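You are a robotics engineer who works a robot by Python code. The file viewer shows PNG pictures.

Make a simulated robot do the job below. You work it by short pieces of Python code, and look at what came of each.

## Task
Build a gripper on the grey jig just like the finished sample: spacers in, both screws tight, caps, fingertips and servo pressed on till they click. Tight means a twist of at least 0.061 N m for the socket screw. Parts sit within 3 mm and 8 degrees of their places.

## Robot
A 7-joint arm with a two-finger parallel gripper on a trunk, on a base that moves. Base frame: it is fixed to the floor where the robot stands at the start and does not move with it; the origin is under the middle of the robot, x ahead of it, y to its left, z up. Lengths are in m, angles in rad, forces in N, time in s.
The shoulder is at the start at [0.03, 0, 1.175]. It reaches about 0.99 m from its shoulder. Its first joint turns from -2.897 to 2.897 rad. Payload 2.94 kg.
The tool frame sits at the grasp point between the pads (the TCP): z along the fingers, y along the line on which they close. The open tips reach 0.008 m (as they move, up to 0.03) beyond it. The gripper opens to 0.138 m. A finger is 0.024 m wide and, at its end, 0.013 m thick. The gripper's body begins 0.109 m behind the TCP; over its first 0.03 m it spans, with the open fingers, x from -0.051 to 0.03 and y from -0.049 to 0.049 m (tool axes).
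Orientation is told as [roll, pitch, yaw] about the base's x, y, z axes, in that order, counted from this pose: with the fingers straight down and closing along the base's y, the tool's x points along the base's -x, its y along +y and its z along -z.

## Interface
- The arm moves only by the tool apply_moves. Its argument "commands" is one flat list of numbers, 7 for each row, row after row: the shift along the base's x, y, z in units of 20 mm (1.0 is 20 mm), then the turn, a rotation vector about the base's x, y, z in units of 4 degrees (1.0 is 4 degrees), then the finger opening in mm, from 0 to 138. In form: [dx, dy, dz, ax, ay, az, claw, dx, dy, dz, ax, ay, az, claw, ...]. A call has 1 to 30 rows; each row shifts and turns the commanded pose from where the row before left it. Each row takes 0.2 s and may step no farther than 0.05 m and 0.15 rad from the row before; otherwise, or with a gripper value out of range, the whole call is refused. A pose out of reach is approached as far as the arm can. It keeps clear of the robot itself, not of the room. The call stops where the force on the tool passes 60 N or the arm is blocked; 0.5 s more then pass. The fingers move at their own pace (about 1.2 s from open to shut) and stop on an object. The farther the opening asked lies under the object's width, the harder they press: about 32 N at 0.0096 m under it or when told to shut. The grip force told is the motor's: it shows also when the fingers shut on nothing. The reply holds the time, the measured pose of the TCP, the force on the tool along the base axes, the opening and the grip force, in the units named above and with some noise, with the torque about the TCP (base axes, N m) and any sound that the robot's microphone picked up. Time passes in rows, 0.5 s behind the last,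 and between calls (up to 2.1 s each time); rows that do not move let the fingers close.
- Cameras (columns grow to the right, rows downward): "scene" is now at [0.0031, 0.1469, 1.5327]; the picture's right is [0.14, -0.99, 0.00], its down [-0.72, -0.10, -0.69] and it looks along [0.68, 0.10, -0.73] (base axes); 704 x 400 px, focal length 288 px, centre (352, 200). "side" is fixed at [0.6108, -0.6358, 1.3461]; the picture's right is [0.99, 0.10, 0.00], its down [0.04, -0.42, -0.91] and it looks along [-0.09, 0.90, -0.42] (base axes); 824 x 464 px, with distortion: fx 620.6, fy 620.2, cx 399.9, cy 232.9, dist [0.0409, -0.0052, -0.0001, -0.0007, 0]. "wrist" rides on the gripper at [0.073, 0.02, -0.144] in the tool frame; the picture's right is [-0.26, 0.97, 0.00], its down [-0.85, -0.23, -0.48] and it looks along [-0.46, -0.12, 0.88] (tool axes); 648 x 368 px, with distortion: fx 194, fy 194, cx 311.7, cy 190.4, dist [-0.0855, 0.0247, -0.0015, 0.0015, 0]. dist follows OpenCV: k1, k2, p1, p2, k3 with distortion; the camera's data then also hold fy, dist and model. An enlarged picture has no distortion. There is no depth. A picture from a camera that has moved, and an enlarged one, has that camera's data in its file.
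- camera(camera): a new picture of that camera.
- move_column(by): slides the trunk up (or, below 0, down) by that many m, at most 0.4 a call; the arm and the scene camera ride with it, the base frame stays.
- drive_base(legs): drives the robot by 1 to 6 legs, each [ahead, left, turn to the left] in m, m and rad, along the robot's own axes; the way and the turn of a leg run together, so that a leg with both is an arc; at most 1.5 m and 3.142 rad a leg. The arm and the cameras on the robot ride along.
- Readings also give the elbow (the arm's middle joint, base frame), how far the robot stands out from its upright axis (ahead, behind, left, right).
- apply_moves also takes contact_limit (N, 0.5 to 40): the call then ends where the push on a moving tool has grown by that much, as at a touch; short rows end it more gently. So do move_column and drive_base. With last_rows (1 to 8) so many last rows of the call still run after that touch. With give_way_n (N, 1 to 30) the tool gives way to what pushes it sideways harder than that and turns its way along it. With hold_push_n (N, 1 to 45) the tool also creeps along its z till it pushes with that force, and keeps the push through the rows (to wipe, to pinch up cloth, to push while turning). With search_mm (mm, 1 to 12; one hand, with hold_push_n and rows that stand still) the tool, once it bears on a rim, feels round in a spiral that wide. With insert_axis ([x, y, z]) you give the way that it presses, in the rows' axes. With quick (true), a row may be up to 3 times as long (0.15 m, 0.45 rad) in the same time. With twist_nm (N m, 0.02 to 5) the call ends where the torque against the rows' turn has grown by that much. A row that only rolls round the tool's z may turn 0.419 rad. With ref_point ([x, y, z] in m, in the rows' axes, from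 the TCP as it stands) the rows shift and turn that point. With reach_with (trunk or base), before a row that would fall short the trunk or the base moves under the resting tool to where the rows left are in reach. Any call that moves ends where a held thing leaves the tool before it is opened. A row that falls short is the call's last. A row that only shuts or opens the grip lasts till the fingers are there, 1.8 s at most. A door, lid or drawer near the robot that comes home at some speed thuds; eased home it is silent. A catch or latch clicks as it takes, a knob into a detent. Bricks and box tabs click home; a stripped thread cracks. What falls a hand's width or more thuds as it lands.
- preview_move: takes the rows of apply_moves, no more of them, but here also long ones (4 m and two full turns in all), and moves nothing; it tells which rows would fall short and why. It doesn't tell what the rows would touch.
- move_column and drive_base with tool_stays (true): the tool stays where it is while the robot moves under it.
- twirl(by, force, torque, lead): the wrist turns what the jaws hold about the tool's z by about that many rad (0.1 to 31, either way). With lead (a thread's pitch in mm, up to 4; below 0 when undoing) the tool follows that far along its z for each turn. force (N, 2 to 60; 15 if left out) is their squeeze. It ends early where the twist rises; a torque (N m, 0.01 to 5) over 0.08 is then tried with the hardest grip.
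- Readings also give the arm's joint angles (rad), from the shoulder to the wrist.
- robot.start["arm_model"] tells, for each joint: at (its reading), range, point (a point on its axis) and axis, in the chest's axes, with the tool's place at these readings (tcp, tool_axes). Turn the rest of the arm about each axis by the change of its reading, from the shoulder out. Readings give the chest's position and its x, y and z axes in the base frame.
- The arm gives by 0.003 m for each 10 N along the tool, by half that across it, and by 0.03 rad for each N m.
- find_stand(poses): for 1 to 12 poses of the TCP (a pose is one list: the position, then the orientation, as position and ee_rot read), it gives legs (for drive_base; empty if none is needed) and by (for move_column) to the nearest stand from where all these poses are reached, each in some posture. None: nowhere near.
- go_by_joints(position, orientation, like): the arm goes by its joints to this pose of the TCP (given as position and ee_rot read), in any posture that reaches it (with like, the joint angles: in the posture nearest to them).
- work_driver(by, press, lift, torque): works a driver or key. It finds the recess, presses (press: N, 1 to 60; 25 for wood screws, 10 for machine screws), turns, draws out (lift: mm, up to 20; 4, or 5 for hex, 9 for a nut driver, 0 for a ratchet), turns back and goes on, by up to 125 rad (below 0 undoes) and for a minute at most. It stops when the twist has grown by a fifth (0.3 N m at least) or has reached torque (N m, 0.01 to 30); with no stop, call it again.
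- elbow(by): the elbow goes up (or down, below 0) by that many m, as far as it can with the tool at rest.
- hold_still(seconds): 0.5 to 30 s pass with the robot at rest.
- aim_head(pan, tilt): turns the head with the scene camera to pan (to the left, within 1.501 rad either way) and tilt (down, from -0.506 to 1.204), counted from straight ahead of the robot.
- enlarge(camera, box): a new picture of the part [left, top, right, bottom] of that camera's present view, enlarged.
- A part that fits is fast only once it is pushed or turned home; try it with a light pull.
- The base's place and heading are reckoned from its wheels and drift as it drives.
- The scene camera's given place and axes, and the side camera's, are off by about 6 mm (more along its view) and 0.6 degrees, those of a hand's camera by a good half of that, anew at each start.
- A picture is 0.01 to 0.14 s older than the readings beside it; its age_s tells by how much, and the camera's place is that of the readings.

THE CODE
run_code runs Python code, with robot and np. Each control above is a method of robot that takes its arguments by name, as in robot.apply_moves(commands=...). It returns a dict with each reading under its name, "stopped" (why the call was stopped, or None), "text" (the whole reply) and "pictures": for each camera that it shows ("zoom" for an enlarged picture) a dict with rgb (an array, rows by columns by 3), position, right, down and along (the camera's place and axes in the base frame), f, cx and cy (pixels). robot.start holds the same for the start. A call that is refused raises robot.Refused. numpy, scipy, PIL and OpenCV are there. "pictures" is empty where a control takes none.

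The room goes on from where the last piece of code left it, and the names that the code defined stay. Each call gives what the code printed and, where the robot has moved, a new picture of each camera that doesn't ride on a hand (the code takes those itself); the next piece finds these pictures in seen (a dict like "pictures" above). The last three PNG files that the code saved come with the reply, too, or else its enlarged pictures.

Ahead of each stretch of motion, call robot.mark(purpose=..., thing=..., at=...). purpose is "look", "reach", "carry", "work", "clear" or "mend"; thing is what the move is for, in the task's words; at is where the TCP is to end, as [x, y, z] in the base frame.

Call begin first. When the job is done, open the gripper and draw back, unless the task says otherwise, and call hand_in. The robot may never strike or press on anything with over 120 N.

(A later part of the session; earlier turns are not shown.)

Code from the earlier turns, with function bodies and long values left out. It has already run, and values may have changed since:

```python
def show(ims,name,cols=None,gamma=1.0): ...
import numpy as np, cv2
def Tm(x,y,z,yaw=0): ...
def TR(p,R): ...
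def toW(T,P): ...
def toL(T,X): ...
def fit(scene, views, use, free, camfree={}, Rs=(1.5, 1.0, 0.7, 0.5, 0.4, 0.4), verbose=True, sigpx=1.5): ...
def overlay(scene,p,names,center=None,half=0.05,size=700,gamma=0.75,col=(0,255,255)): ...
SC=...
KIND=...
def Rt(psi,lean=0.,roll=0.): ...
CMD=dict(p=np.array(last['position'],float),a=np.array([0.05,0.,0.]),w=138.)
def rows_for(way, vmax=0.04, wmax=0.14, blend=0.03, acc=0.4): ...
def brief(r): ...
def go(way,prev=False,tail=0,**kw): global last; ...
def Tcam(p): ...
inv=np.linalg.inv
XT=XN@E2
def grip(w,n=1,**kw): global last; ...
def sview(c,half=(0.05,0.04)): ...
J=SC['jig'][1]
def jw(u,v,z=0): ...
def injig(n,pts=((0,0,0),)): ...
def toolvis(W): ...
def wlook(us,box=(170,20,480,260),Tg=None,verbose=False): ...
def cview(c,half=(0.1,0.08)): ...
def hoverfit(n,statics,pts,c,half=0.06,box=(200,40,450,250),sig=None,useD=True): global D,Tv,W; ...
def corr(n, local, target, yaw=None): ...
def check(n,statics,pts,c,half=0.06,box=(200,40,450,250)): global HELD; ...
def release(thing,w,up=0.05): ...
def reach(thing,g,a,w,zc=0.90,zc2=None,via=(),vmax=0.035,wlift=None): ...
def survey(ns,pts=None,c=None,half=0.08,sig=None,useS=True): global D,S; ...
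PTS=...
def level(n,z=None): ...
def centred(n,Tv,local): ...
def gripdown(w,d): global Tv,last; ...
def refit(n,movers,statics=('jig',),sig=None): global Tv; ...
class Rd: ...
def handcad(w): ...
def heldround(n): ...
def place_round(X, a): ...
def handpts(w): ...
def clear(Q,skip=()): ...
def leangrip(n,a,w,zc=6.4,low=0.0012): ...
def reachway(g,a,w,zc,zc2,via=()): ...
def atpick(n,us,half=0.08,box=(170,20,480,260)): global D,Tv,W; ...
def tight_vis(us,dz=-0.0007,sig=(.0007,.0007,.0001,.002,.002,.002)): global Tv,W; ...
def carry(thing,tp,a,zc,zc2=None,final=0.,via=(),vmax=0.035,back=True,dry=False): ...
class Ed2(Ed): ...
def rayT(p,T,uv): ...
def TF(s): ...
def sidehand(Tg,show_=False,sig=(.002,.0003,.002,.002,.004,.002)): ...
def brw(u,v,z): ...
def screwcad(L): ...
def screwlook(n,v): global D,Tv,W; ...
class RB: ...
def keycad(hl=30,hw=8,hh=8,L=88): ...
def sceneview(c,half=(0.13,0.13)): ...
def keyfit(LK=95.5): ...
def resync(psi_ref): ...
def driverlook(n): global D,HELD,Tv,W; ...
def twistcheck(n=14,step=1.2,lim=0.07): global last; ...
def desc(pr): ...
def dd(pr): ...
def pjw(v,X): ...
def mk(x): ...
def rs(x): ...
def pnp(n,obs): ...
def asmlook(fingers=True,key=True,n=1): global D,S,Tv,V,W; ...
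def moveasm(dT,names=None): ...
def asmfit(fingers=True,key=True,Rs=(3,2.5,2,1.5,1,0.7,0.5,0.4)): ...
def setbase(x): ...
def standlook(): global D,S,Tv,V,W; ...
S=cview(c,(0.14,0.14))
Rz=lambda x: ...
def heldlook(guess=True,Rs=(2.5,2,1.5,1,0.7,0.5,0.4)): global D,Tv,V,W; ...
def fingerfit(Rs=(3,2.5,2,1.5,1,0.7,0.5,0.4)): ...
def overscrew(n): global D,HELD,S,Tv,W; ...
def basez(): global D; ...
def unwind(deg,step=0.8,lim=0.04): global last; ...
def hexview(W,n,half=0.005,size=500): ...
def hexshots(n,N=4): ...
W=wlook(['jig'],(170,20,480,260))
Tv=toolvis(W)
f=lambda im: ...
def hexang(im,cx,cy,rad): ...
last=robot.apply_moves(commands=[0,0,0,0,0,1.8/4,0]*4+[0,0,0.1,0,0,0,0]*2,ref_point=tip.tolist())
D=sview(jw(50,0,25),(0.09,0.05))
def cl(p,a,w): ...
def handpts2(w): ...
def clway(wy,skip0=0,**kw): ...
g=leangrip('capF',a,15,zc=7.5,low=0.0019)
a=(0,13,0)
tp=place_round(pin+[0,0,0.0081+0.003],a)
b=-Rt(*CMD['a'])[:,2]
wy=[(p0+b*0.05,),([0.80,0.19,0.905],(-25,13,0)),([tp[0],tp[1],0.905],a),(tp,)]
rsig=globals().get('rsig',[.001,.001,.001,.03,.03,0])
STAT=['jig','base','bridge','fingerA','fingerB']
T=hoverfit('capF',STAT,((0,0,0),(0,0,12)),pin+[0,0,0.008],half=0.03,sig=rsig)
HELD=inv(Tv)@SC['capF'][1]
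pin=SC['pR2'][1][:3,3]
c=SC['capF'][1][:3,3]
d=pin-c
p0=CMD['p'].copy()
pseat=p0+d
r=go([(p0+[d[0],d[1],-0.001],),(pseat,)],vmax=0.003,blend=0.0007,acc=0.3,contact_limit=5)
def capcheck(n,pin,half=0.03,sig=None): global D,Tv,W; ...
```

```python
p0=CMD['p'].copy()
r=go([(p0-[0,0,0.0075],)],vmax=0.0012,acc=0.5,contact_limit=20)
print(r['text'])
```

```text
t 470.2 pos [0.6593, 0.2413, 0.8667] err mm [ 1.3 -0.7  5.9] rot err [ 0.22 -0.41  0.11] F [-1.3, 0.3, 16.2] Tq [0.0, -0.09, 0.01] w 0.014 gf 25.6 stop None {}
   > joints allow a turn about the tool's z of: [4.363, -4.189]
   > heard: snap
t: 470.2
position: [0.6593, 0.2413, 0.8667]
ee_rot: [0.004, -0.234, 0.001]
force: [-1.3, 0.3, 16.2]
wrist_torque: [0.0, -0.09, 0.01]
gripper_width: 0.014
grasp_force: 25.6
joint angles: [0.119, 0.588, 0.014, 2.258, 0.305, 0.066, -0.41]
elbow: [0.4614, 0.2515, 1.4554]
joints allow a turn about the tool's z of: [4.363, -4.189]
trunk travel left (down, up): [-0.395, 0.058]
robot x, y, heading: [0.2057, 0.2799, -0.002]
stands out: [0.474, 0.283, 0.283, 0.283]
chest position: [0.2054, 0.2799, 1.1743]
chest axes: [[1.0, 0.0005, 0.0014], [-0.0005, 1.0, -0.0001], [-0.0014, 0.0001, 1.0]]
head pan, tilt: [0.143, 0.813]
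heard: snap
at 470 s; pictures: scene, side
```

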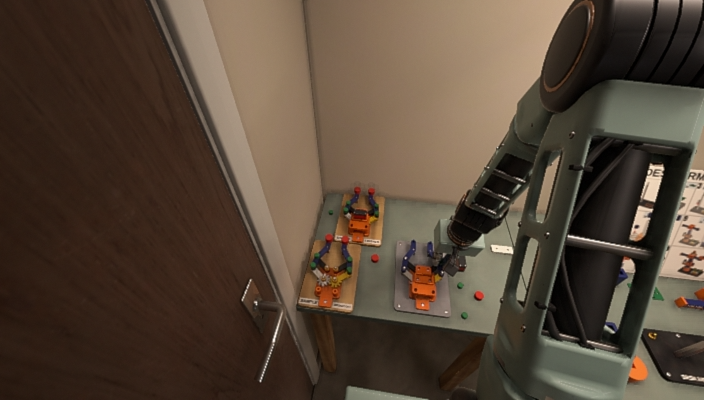

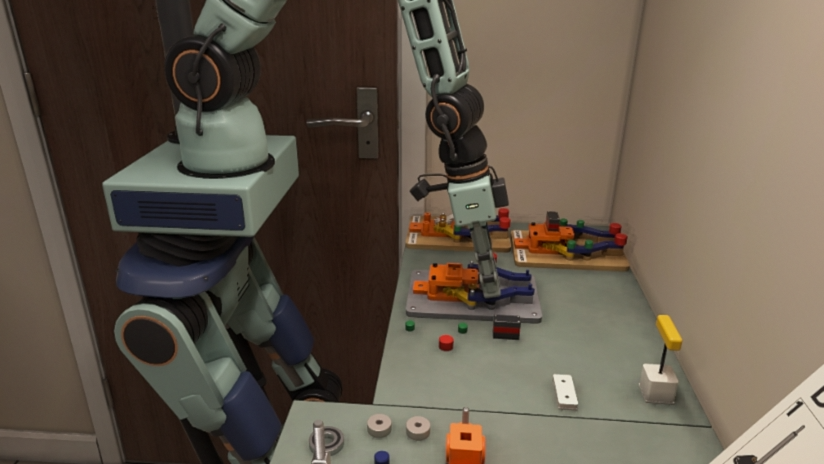

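```python
def fz(n,c,half=(0.06,0.04)):
    global D
    D=sview(c,half);S_={n:SC[n]}
    fit(S_,{'D':D},{'D':[n]},{n:[.0003,.0001,.002,.02,.02,0]},{},Rs=(2.5,2,1.5,1,0.7,0.5,0.4),verbose=False)
    T=inv(J)@S_[n][1];print(n,[np.round(toW(T,p)*1e3,2).tolist() for p in PTS[KIND[n]]])
p1=CMD['p'].copy();p1[2]=0.8686
r=go([(p1,)],vmax=0.003,tail=3)
fz('fingerB',jw(125,-40,22))
show([overlay(SC,D,['fingerB','jig'],jw(118,-46,20),0.045,900)],'a.png')
```

```text
t 472.0 pos [0.6577, 0.2415, 0.8683] err mm [-0.3 -0.5 -0.3] rot err [0.11 0.05 0.08] F [-0.6, -1.0, -0.3] Tq [-0.02, 0.0, -0.02] w 0.014 gf 25.0 stop None {'mean force': [0.25, -0.12, -1.26]}
   > mean force: [0.25, -0.12, -1.26]
   > joints allow a turn about the tool's z of: [4.363, -4.189]
fingerB [[85.58, -50.59, 18.09], [117.56, -46.98, 17.54], [155.87, -23.65, 16.6]]
at 472 s; pictures: scene, side, a.png
```

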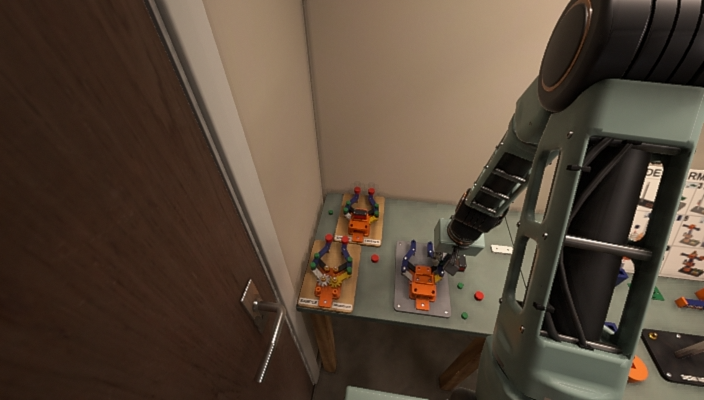

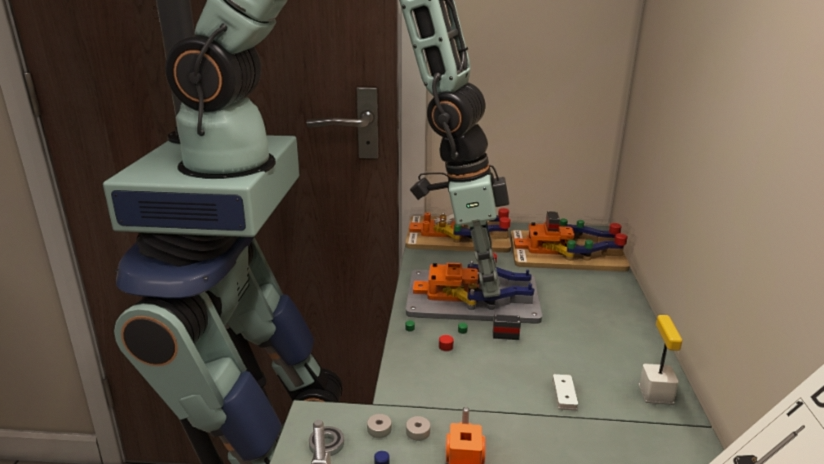

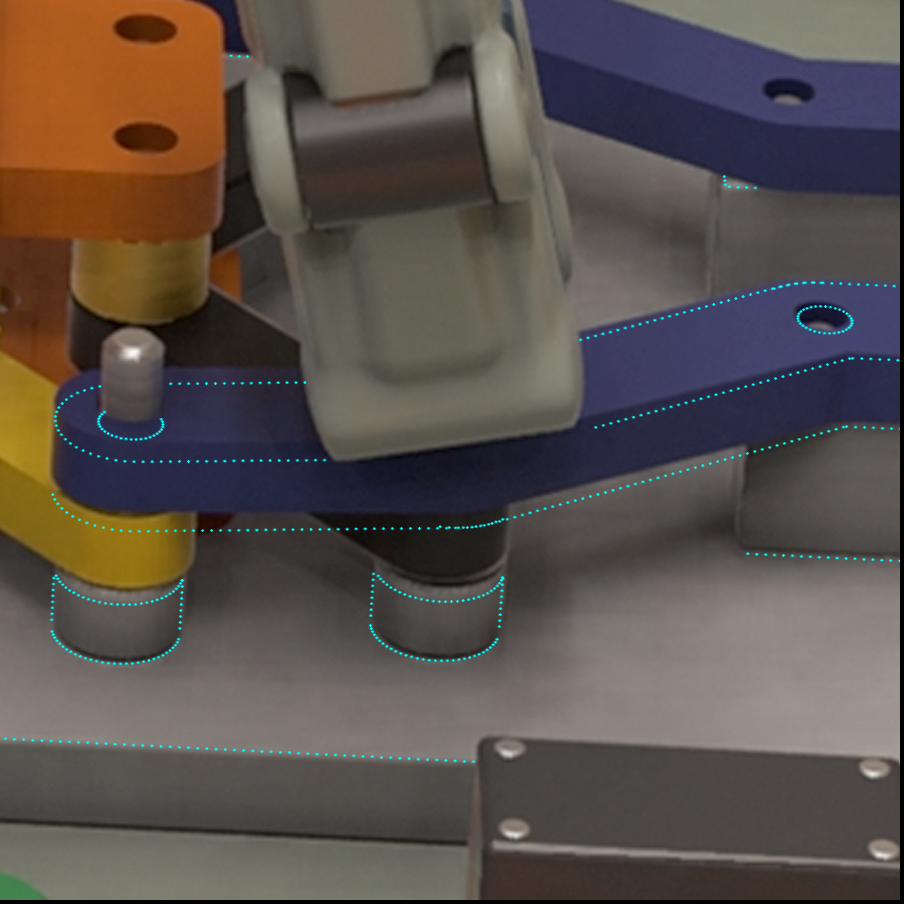

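```python
def setdown_release(thing,dz,w):
    global last
    robot.mark(purpose='clear',thing=thing,at=(CMD['p']+[0,0,0.03]).tolist())
    last=robot.apply_moves(commands=[0,0,-dz/0.02,0,0,0,CMD['w'],0,0,0,0,0,0,float(w)]);CMD['p']=CMD['p']-[0,0,dz];CMD['w']=float(w);brief(last)
def seated(n,pin): SC[n]=(SC[n][0],Tm(*SC[pin][1][:3,3]));SC.pop(pin+'_',None)
setdown_release('cap',0.0017,20.5);seated('capF','pR2')
n='capN2';a=(0,0,0);g=leangrip(n,a,15,zc=6,low=0.0019);print(g)
p0=CMD['p'].copy()
robot.mark(purpose='reach',thing='cap',at=g.tolist())
go([(p0+[-0.002,0,0.022],),([g[0],g[1],0.885],a,24),(g,)],tail=2,vmax=0.035,blend=0.012)
atpick(n,['jig','redR','capN1','servo','base'],half=0.05)
D=sview(jw(125,-30,25),(0.07,0.04))
fit(SC,{'D':D},{'D':['capF','fingerB']},{'capF':[.001,.0002,.002,.02,.02,0],'fingerB':[.0005,.0001,.001,.01,.01,0]},{},Rs=(2,1.5,1,0.7,0.5,0.4),verbose=False)
injig('capF',((0,0,0),(0,0,12)));injig('fingerB',PTS['fingerR'])
show([overlay(SC,D,['capF','fingerB'],jw(118,-46,26),0.04,700)],'b.png')
```

```text
t 472.7 pos [0.6577, 0.2432, 0.8673] err mm [-0.3  1.2  0.4] rot err [ 0.11 -0.01  0.08] F [0.2, 0.1, -0.2] Tq [0.02, 0.0, 0.02] w 0.0204 gf 0.0 stop None {}
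   > joints allow a turn about the tool's z of: [4.363, -4.189]
[0.6188 0.1833 0.8322]
t 474.5 pos [0.6193, 0.1828, 0.8318] err mm [ 0.5 -0.5 -0.4] rot err [0.34 0.06 0.11] F [0.5, -0.1, -0.3] Tq [0.04, -0.01, 0.01] w 0.0232 gf 0.1 stop None {'mean force': [0.47, 0.4, 0.25]}
   > mean force: [0.47, 0.4, 0.25]
   > joints allow a turn about the tool's z of: [4.363, -3.84]
tool vis [618.33 182.82 832.41] [-0.03 -0.33  0.04] cmd [618.8  183.26 832.24] [0. 0. 0.] rep [619.93 183.48 832.41] [ 0.07 -0.24  0.28]
part in tool [-0.65  0.42 31.61] mid [-0.62  0.42 25.61] tip low corner z 1.8
capF in jig: [[117.75, -46.37, 24.38], [117.66, -46.39, 36.38]] yaw/pitch/roll [-0.4  -0.41  0.11]
fingerB in jig: [[85.74, -50.6, 16.51], [117.73, -46.98, 16.33], [156.04, -23.65, 16.17]] yaw/pitch/roll [0.21 0.35 0.18]
at 475 s; pictures: scene, side, a.png, b.png
```

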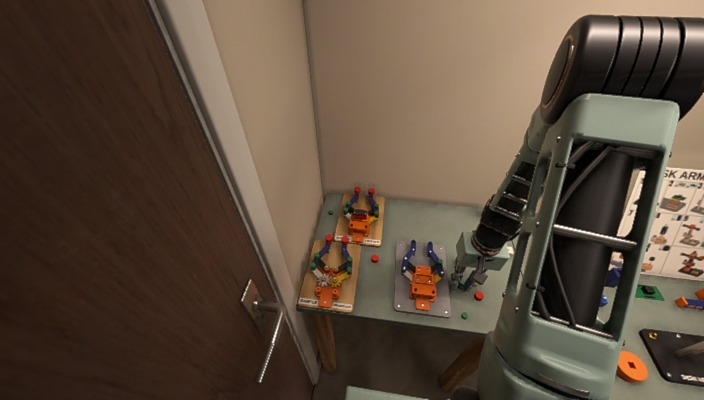

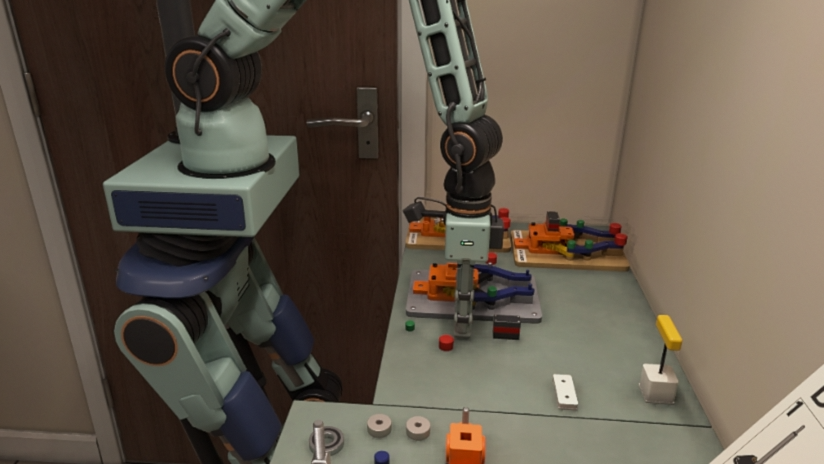

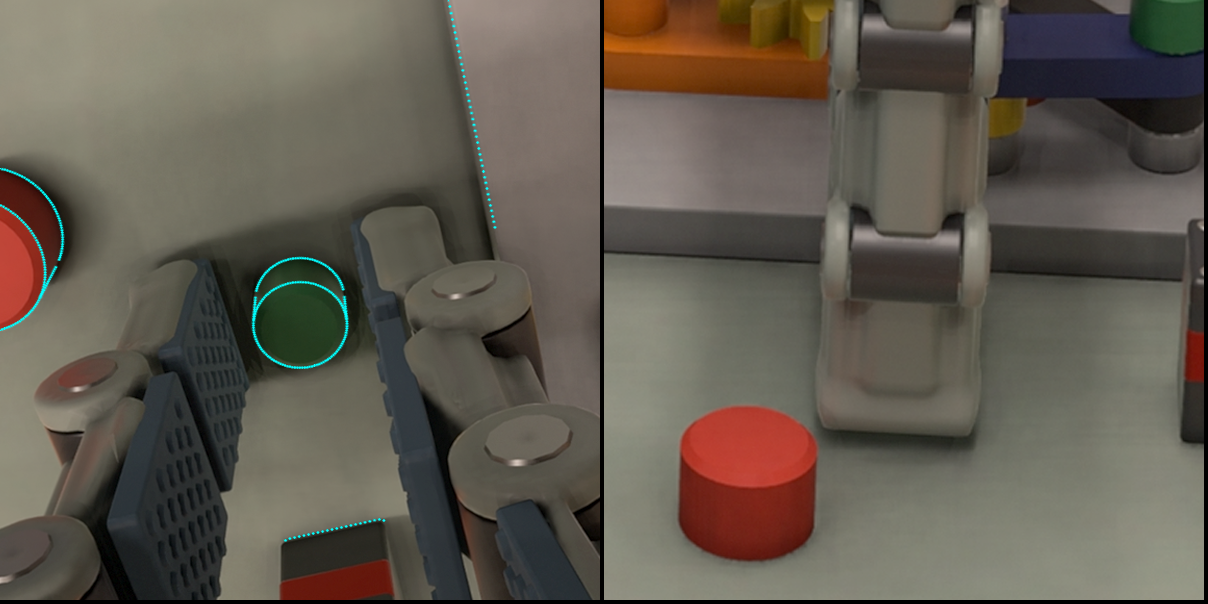

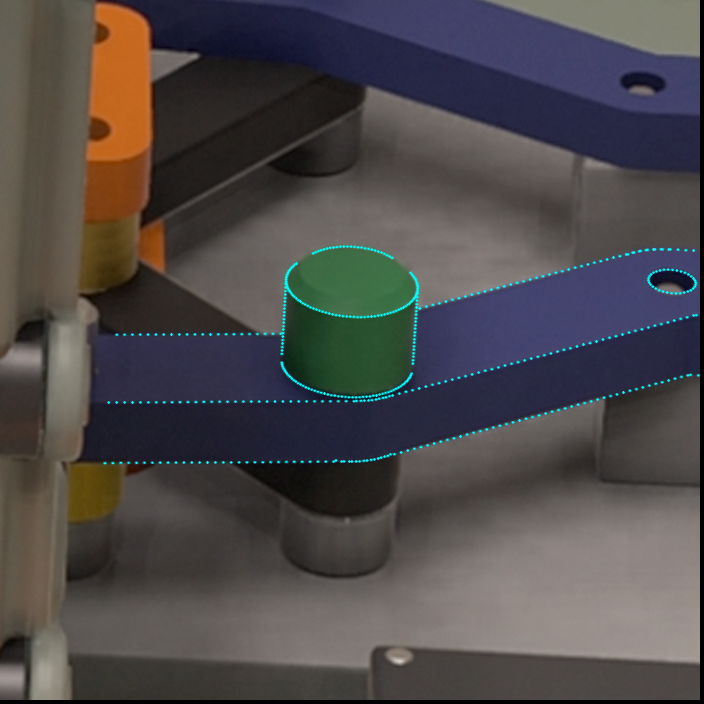

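```python
def caphover(n,pin,a,thing,zc=0.885,via=(),lift=None,w=6,hp=0.0081,h=12):
    global HELD,T
    grip(w,2);HELD=heldround(n);print(np.round(HELD[:3,3]*1e3,2))
    X=SC[pin][1][:3,3];tp=place_round(X+[0,0,hp+0.003],a);p0=CMD['p'].copy();b=-Rt(*CMD['a'])[:,2]
    z1=zc if lift is None else lift
    wy=[(p0+b*(z1-p0[2])/b[2],)]+list(via)+[([tp[0],tp[1],max(zc,tp[2]+0.008)],a),(tp,)]
    clear(rows_for(wy,vmax=0.035,blend=0.015)[1])
    robot.mark(purpose='carry',thing=thing,at=(tp-[0,0,hp+0.003]).tolist())
    go(wy,tail=2,vmax=0.035,blend=0.015)
    T=hoverfit(n,STAT,((0,0,0),(0,0,h)),X+[0,0,0.008],half=0.03,sig=[.001,.001,.0006,.03,.03,0])
    print('pin before',np.round(toL(J,X),2))
    fit(SC,{'W':W,'D':D},{'W':[pin],'D':[pin]},{pin:[.0005,.0004,0,0,0,0]},{},Rs=(1.2,1,0.7,0.5,0.4),verbose=False);injig(pin)
    show([overlay(SC,W,[n,pin],X+[0,0,0.008],0.025,700),overlay(SC,D,[n,pin],X+[0,0,0.008],0.025,700)],'a.png')
    HELD=inv(Tv)@SC[n][1]
caphover('capN2','pR1',(0,0,0),'cap onto the right rear link pin')
```

```text
t 475.5 pos [0.6194, 0.1828, 0.8318] err mm [ 0.6 -0.5 -0.4] rot err [0.34 0.06 0.11] F [-0.4, 0.4, -1.3] Tq [-0.01, -0.02, 0.03] w 0.0148 gf 25.1 stop None {'mean force': [-0.08, 0.22, -0.01]}
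   > mean force: [-0.08, 0.22, -0.01]
   > joints allow a turn about the tool's z of: [4.363, -3.84]
[-0.65 -0.   31.61]
clearance mm {'table': 2.2}
t 477.0 pos [0.6323, 0.2382, 0.8766] err mm [ 0.6  0.3 -0.9] rot err [ 0.23  0.06 -0.  ] F [-0.3, 0.3, 0.0] Tq [0.0, -0.01, -0.04] w 0.0148 gf 25.1 stop None {'mean force': [0.58, -0.49, -0.5]}
   > mean force: [0.58, -0.49, -0.5]
   > joints allow a turn about the tool's z of: [4.189, -3.84]
   capN2 d mm [-0.14  0.2   0.09] deg [-0.34 -0.03  0.  ] | sd [0.21 0.13 0.44] [0.63 0.49 0.  ]
   W d mm [-0.07 -0.02 -0.02] deg [ 0.01 -0.02 -0.02] | sd [0.08 0.1  0.05] [0.03 0.02 0.01]
capN2 in jig: [[85.85, -50.14, 34.84], [85.81, -50.1, 46.84]] yaw/pitch/roll [-0.33 -0.23 -0.19]
tool vis [631.44 237.73 877.17] [ 0.03 -0.11  0.19] cmd [631.72 237.86 877.51] [0. 0. 0.] rep [632.5  239.19 878.02] [ 0.02 -0.2   0.07]
pin before [ 86.31 -50.36  24.  ]
Traceback (most recent call last):
  File "code133", line 15, in <module>
    caphover('capN2','pR1',(0,0,0),'cap onto the right rear link pin')
    ~~~~~~~~^^^^^^^^^^^^^^^^^^^^^^^^^^^^^^^^^^^^^^^^^^^^^^^^^^^^^^^^^^
  File "code133", line 12, in caphover
    fit(SC,{'W':W,'D':D},{'W':[pin],'D':[pin]},{pin:[.0005,.0004,0,0,0,0]},{},Rs=(1.2,1,0.7,0.5,0.4),verbose=False);injig(pin)
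    ~~~^^^^^^^^^^^^^^^^^^^^^^^^^^^^^^^^^^^^^^^^^^^^^^^^^^^^^^^^^^^^^^^^^^^^^^^^^^^^^^^^^^^^^^^^^^^^^^^^^^^^^^^^^^^^
ValueError: need at least one array to concatenate
at 477 s; pictures: scene, side, a.png
```

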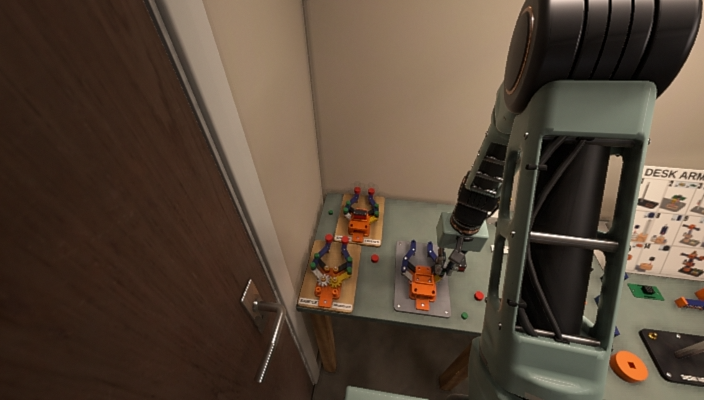

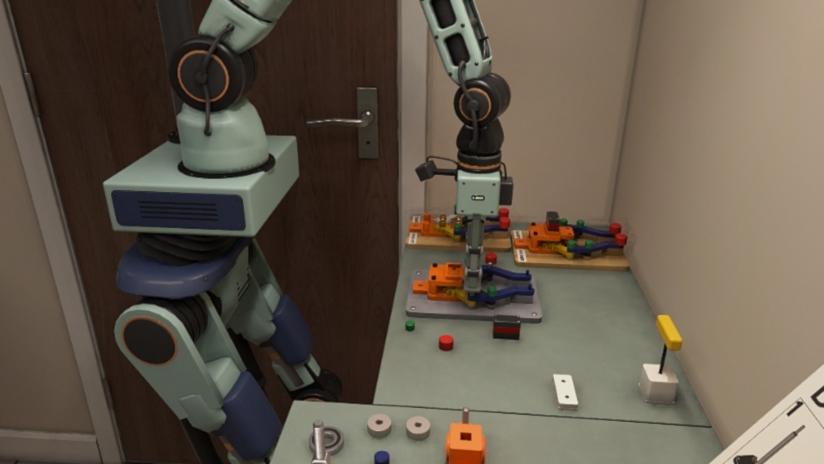

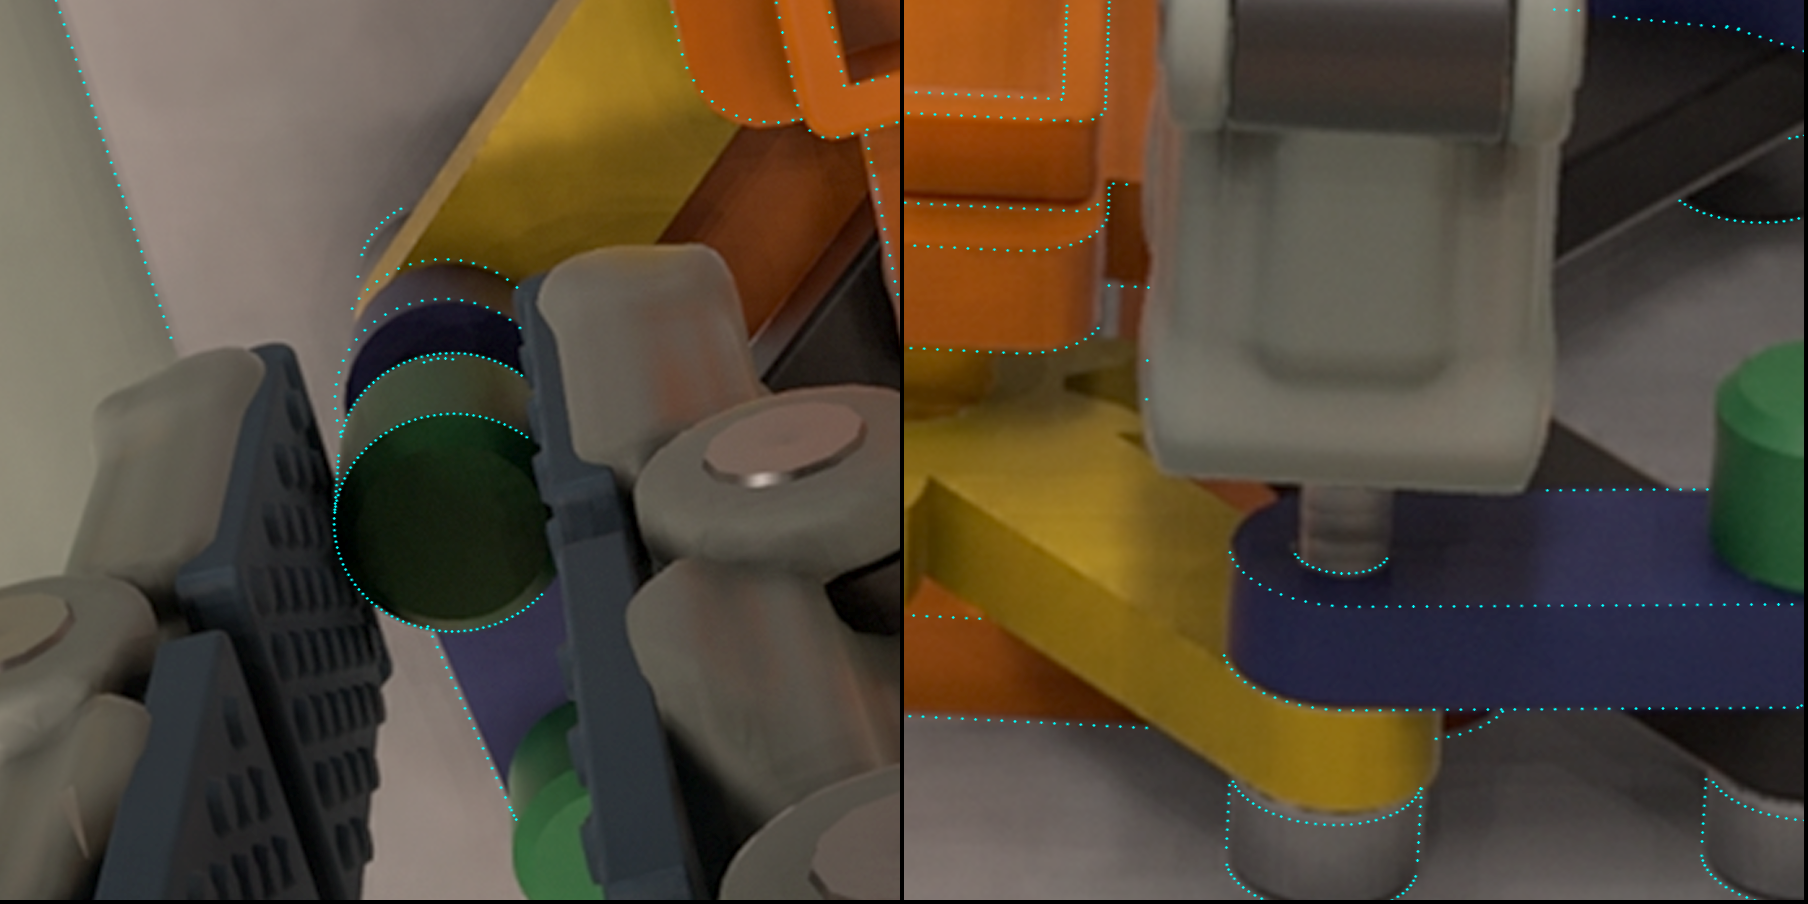

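```python
def pressfit(n,target,thing,over=0.0058,lim=22,pull=0.0018):
    global HELD
    HELD=inv(Tv)@SC[n][1];d=np.array(target)-SC[n][1][:3,3];print('d',np.round(d*1e3,2))
    p0=CMD['p'].copy();ps=p0+d
    robot.mark(purpose='work',thing=thing,at=ps.tolist())
    r=go([(p0+[d[0],d[1],-0.001],),(ps+[0,0,0.0012],)],vmax=0.003,blend=0.0007,acc=0.4,contact_limit=5)
    if r['stopped']:
        CMD['p'][:2]=ps[:2];print('met resistance',(r['position'][2]-ps[2])*1e3,'mm above the seat');return False
    r=go([(ps-[0,0,over],)],vmax=0.0018,acc=0.6,contact_limit=lim)
    if r['stopped']: CMD['p']=np.r_[ps[:2],r['position'][2]]
    if 'heard' not in r['text']: print('no snap');return False
    go([(ps+[0,0,pull],)],vmax=0.004,acc=0.6,tail=2);return True
ok=pressfit('capN2',jw(86.05,-50.0,24.3),'cap onto the right rear link pin')
fz('fingerB',jw(115,-40,22))
show([overlay(SC,D,['fingerB','jig'],jw(100,-46,20),0.045,800)],'a.png')
```

```text
d [  0.2    0.14 -10.54]
t 478.6 pos [0.6324, 0.238, 0.8674] err mm [ 0.5  0.  -0.8] rot err [ 0.23  0.06 -0.  ] F [0.3, 0.5, 0.6] Tq [-0.02, -0.01, -0.01] w 0.0148 gf 25.0 stop None {}
   > joints allow a turn about the tool's z of: [4.189, -3.84]
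t 479.8 pos [0.6314, 0.2382, 0.8663] err mm [-0.5  0.2  5.1] rot err [0.23 0.   0.  ] F [-1.5, 0.2, 14.0] Tq [-0.01, 0.03, 0.0] w 0.0148 gf 25.5 stop None {}
   > joints allow a turn about the tool's z of: [4.189, -3.84]
   > heard: snap
t 480.9 pos [0.632, 0.2383, 0.8679] err mm [ 0.1  0.3 -0.9] rot err [0.11 0.06 0.17] F [0.1, -0.5, -1.8] Tq [-0.04, -0.01, 0.0] w 0.0148 gf 25.2 stop None {'mean force': [0.16, 0.24, -1.22]}
   > mean force: [0.16, 0.24, -1.22]
   > joints allow a turn about the tool's z of: [4.189, -3.84]
fingerB [[85.17, -50.58, 18.1], [117.15, -46.97, 17.44], [155.46, -23.64, 16.44]]
at 481 s; pictures: scene, side, a.png
```

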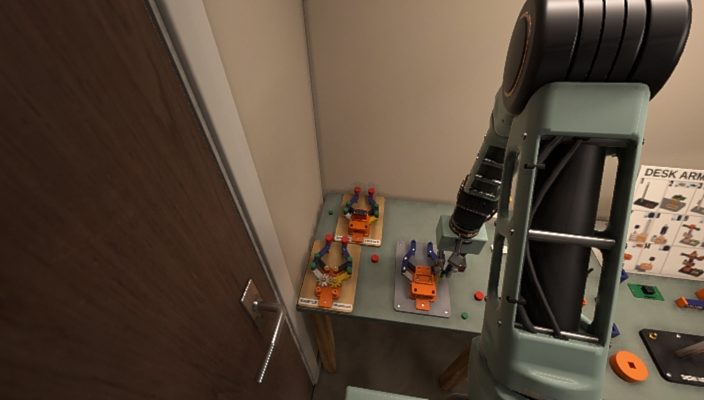

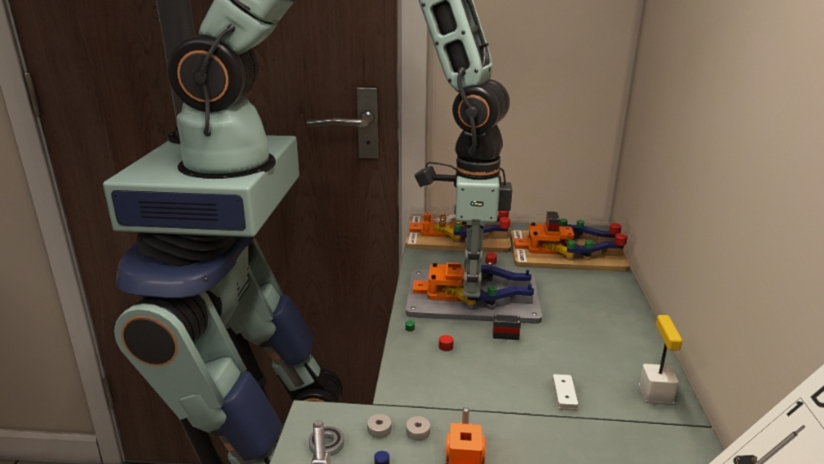

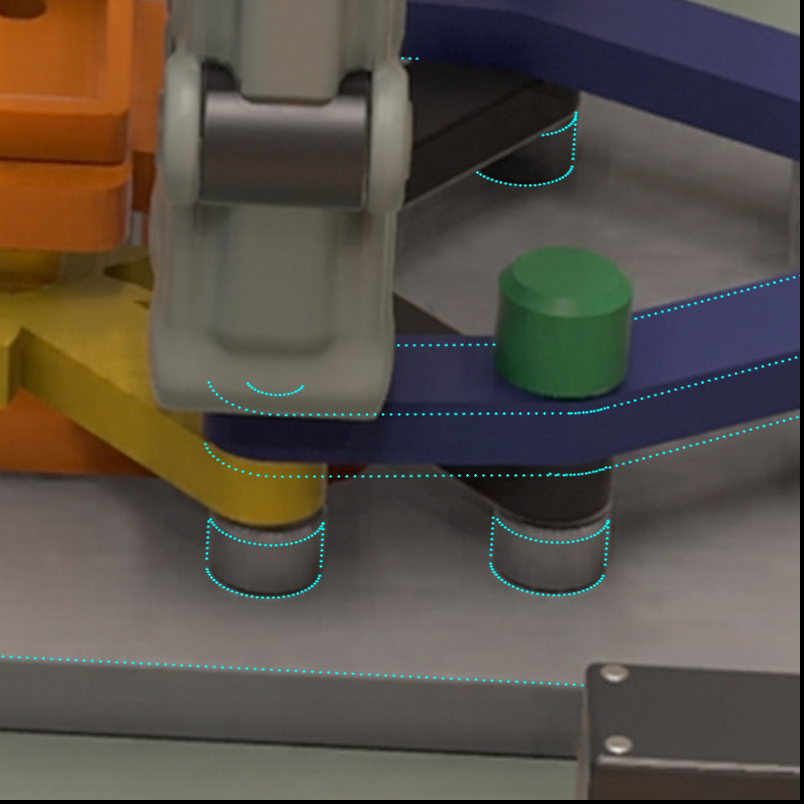

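```python
setdown_release('cap',0.0018,20.5);SC['capN2']=(SC['capN2'][0],Tm(*jw(85.8,-50.2,24.3)))
n='capN1';a=(0,0,0);g=leangrip(n,a,15,zc=6,low=0.0019);print(g)
p0=CMD['p'].copy()
robot.mark(purpose='reach',thing='cap',at=g.tolist())
go([(p0+[0,0,0.026],),([g[0],g[1],0.882],a,24),(g,)],tail=2,vmax=0.035,blend=0.012)
atpick(n,['jig','redR','base'],half=0.05)
def resurvey(ns,pins=(),c=None,half=0.09):
    global D,S
    c=jw(110,0,25) if c is None else c
    D=sview(c,(0.1,0.055));S=cview(c,(0.13,0.13))
    fit(SC,{'S':S},{'S':['jig']},{},{'S':[.001]*3+[.002]*3},Rs=(2,1.5,1,0.7,0.5),verbose=False)
    fr={n:[.0007,.0007,.0005,.005,.005,.01] for n in ns};fr.update({n:[.001,.001,0,0,0,0] for n in pins})
    al=list(fr);fit(SC,{'D':D,'S':S},{'D':al,'S':al},fr,{},Rs=(1.5,1,0.7,0.5,0.4),verbose=False)
    for n in al: injig(n,PTS[KIND[n]])
    show([overlay(SC,v,al,c,half,800) for v in (D,S)],'b.png')
resurvey(['base','bridge','fingerA','fingerB','capF','capN2'],['pL1','pL2'])
```

```text
t 481.6 pos [0.6319, 0.2384, 0.8658] err mm [-0.   0.4 -1.2] rot err [0.06 0.06 0.17] F [0.4, -0.2, 0.1] Tq [0.0, -0.02, 0.03] w 0.02 gf 0.0 stop None {}
   > joints allow a turn about the tool's z of: [4.189, -3.84]
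[0.5369 0.1815 0.8322]
t 483.5 pos [0.5374, 0.1817, 0.832] err mm [ 0.5  0.2 -0.2] rot err [0.11 0.   0.17] F [-0.8, -0.1, 0.2] Tq [0.0, 0.01, 0.04] w 0.0231 gf 0.1 stop None {'mean force': [-0.28, 0.5, -0.5]}
   > mean force: [-0.28, 0.5, -0.5]
   > joints allow a turn about the tool's z of: [4.538, -3.84]
tool vis [535.78 181.89 832.43] [-0.11  0.06 -0.14] cmd [536.87 181.55 832.24] [0. 0. 0.] rep [538.67 183.18 832.62] [ 0.02 -0.13  0.02]
part in tool [-1.06 -0.26 31.63] mid [-1.06 -0.28 25.63] tip low corner z 1.73
base in jig: [[-0.39, 0.07, -0.16], [72.6, -0.17, -0.02]] yaw/pitch/roll [-0.18 -0.11 -0.11]
bridge in jig: [[22.87, 22.61, 26.03], [22.46, -21.38, 26.06], [87.66, -0.0, 26.28]] yaw/pitch/roll [-0.54 -0.21 -0.04]
fingerA in jig: [[85.7, 50.91, 16.07], [117.7, 47.44, 16.09], [156.12, 24.27, 16.18]] yaw/pitch/roll [ 0.04 -0.01 -0.21]
fingerB in jig: [[85.03, -50.32, 16.15], [117.04, -46.98, 16.11], [155.56, -23.98, 16.16]] yaw/pitch/roll [-0.29  0.1   0.29]
capF in jig: [[117.48, -47.03, 24.42]] yaw/pitch/roll [-0.4 -0.4  0.1]
capN2 in jig: [[85.34, -50.34, 24.49]] yaw/pitch/roll [-0.4  -0.09  0.16]
pL1 in jig: [[85.79, 50.64, 24.0]] yaw/pitch/roll [-0.  0.  0.]
pL2 in jig: [[117.6, 47.51, 24.0]] yaw/pitch/roll [-0.  0.  0.]
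at 484 s; pictures: scene, side, a.png, b.png
```

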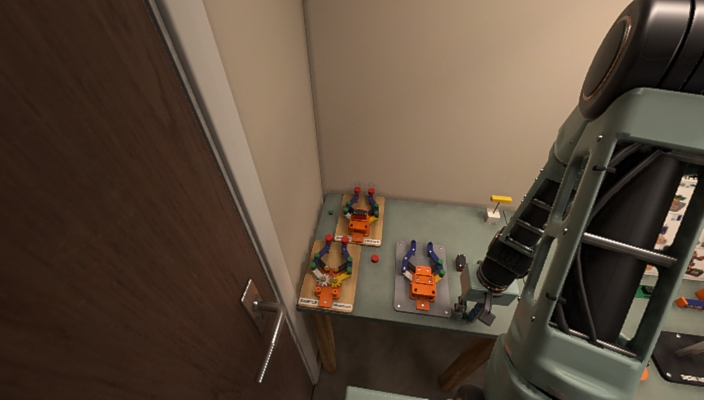

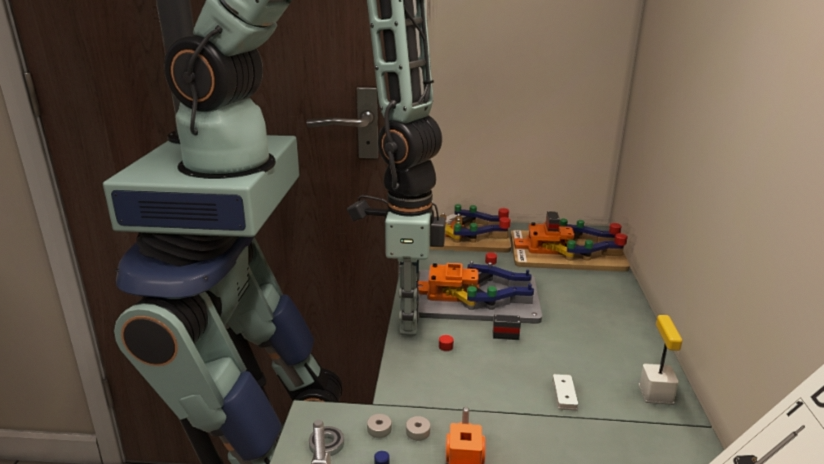

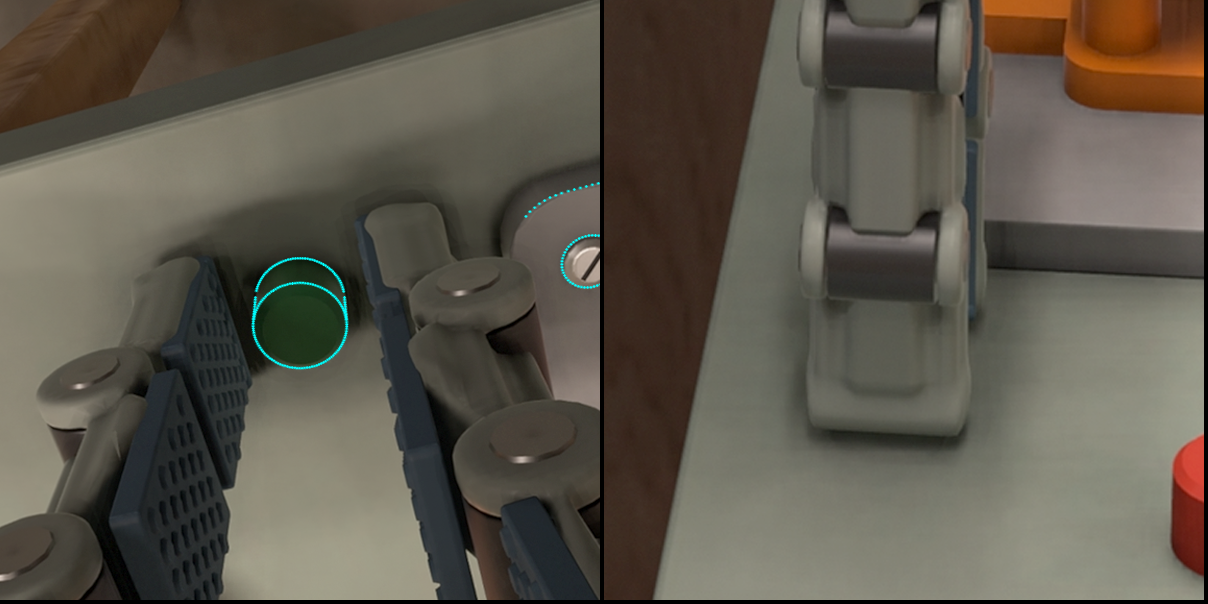

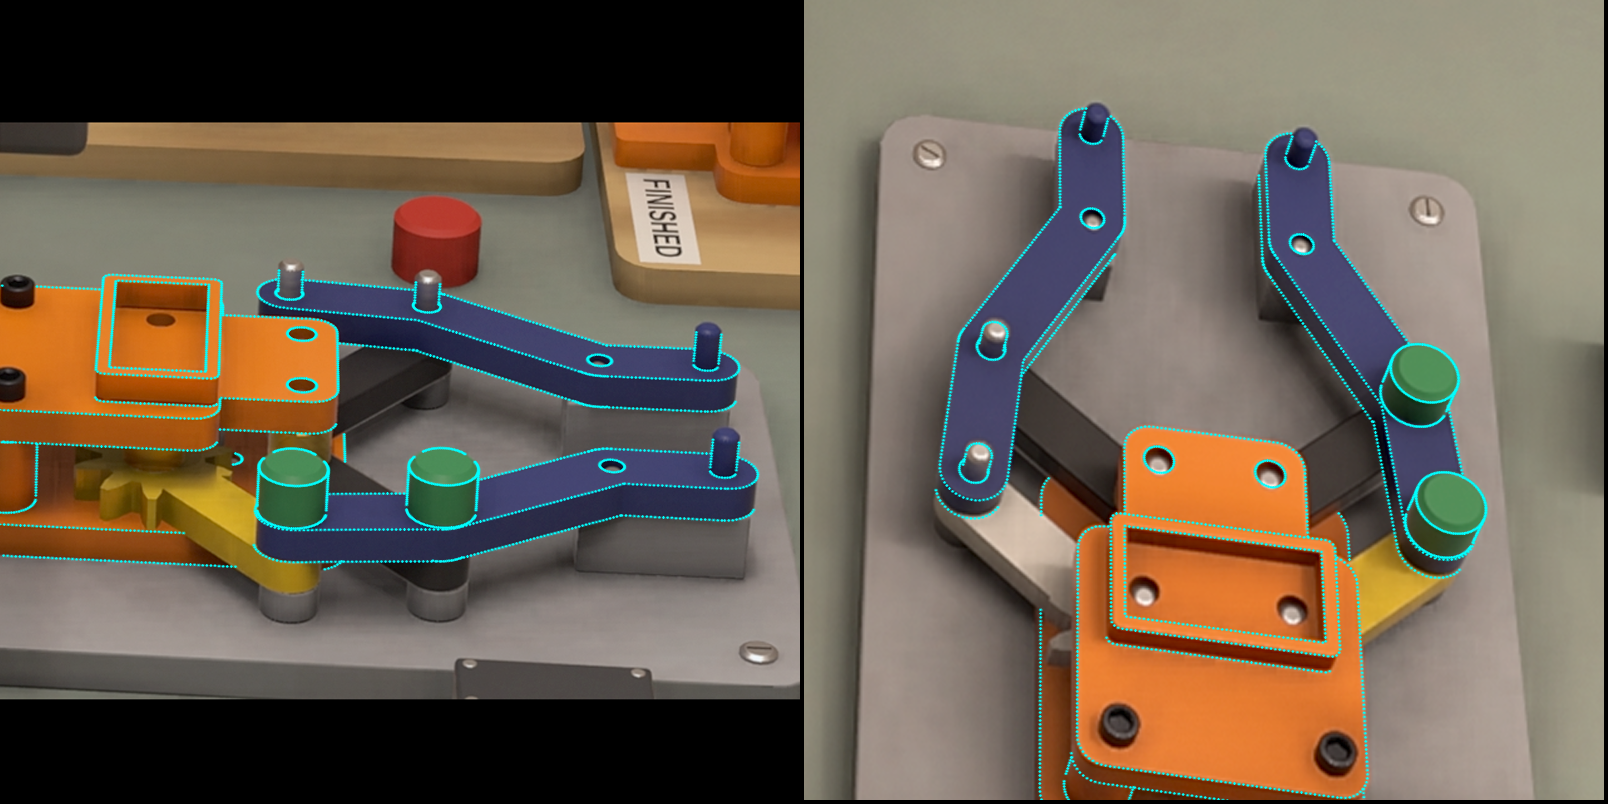

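```python
def caphover(n,pin,a,thing,zc=0.885,via=(),lift=None,w=6,hp=0.0081,h=12,dogrip=True):
    global HELD,T
    if dogrip: grip(w,2)
    HELD=heldround(n);print(np.round(HELD[:3,3]*1e3,2))
    X=SC[pin][1][:3,3];tp=place_round(X+[0,0,hp+0.003],a);p0=CMD['p'].copy();b=-Rt(*CMD['a'])[:,2]
    z1=zc if lift is None else lift
    wy=[(p0+b*(z1-p0[2])/b[2],)]+list(via)+[([tp[0],tp[1],max(zc,tp[2]+0.008)],a),(tp,)]
    clear(rows_for(wy,vmax=0.035,blend=0.015)[1])
    robot.mark(purpose='carry',thing=thing,at=(tp-[0,0,hp+0.003]).tolist())
    go(wy,tail=2,vmax=0.035,blend=0.015)
    T=hoverfit(n,STAT,((0,0,0),(0,0,h)),X+[0,0,0.008],half=0.03,sig=[.001,.001,.0006,.03,.03,0])
    print('pin',np.round(toL(J,X),2));HELD=inv(Tv)@SC[n][1]
caphover('capN1','pL1',(0,0,0),'cap onto the left rear link pin',zc=0.899)
```

```text
t 484.7 pos [0.5375, 0.1817, 0.832] err mm [ 0.6  0.2 -0.2] rot err [0.11 0.   0.17] F [-0.8, -0.3, 0.9] Tq [0.0, 0.03, 0.0] w 0.0149 gf 25.6 stop None {'mean force': [0.1, 0.02, -0.02]}
   > mean force: [0.1, 0.02, -0.02]
   > joints allow a turn about the tool's z of: [4.538, -3.84]
[-1.06  0.01 31.63]
clearance mm {'table': 2.2}
t 487.2 pos [0.6296, 0.3384, 0.8752] err mm [-0.5 -0.4 -2.3] rot err [0.11 0.   0.17] F [0.3, -0.2, -0.1] Tq [0.01, 0.0, -0.02] w 0.0149 gf 25.2 stop None {'mean force': [0.67, -0.1, -0.15]}
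   > mean force: [0.67, -0.1, -0.15]
   > joints allow a turn about the tool's z of: [3.84, -4.189]
   capN1 d mm [-0.04  0.13  0.07] deg [-0.76 -0.13  0.  ] | sd [0.22 0.13 0.44] [0.67 0.5  0.  ]
   W d mm [-0.03  0.02 -0.01] deg [-0.01 -0.01  0.  ] | sd [0.09 0.1  0.06] [0.03 0.02 0.01]
capN1 in jig: [[83.97, 50.93, 34.46], [83.93, 51.1, 46.46]] yaw/pitch/roll [-0.31 -0.2  -0.82]
tool vis [628.22 339.1  876.81] [-0.    0.14 -0.2 ] cmd [630.09 338.83 877.53] [0. 0. 0.] rep [629.41 339.71 876.97] [-0.06  0.05 -0.01]
pin [85.79 50.64 24.  ]
at 487 s; pictures: scene, side, a.png
```

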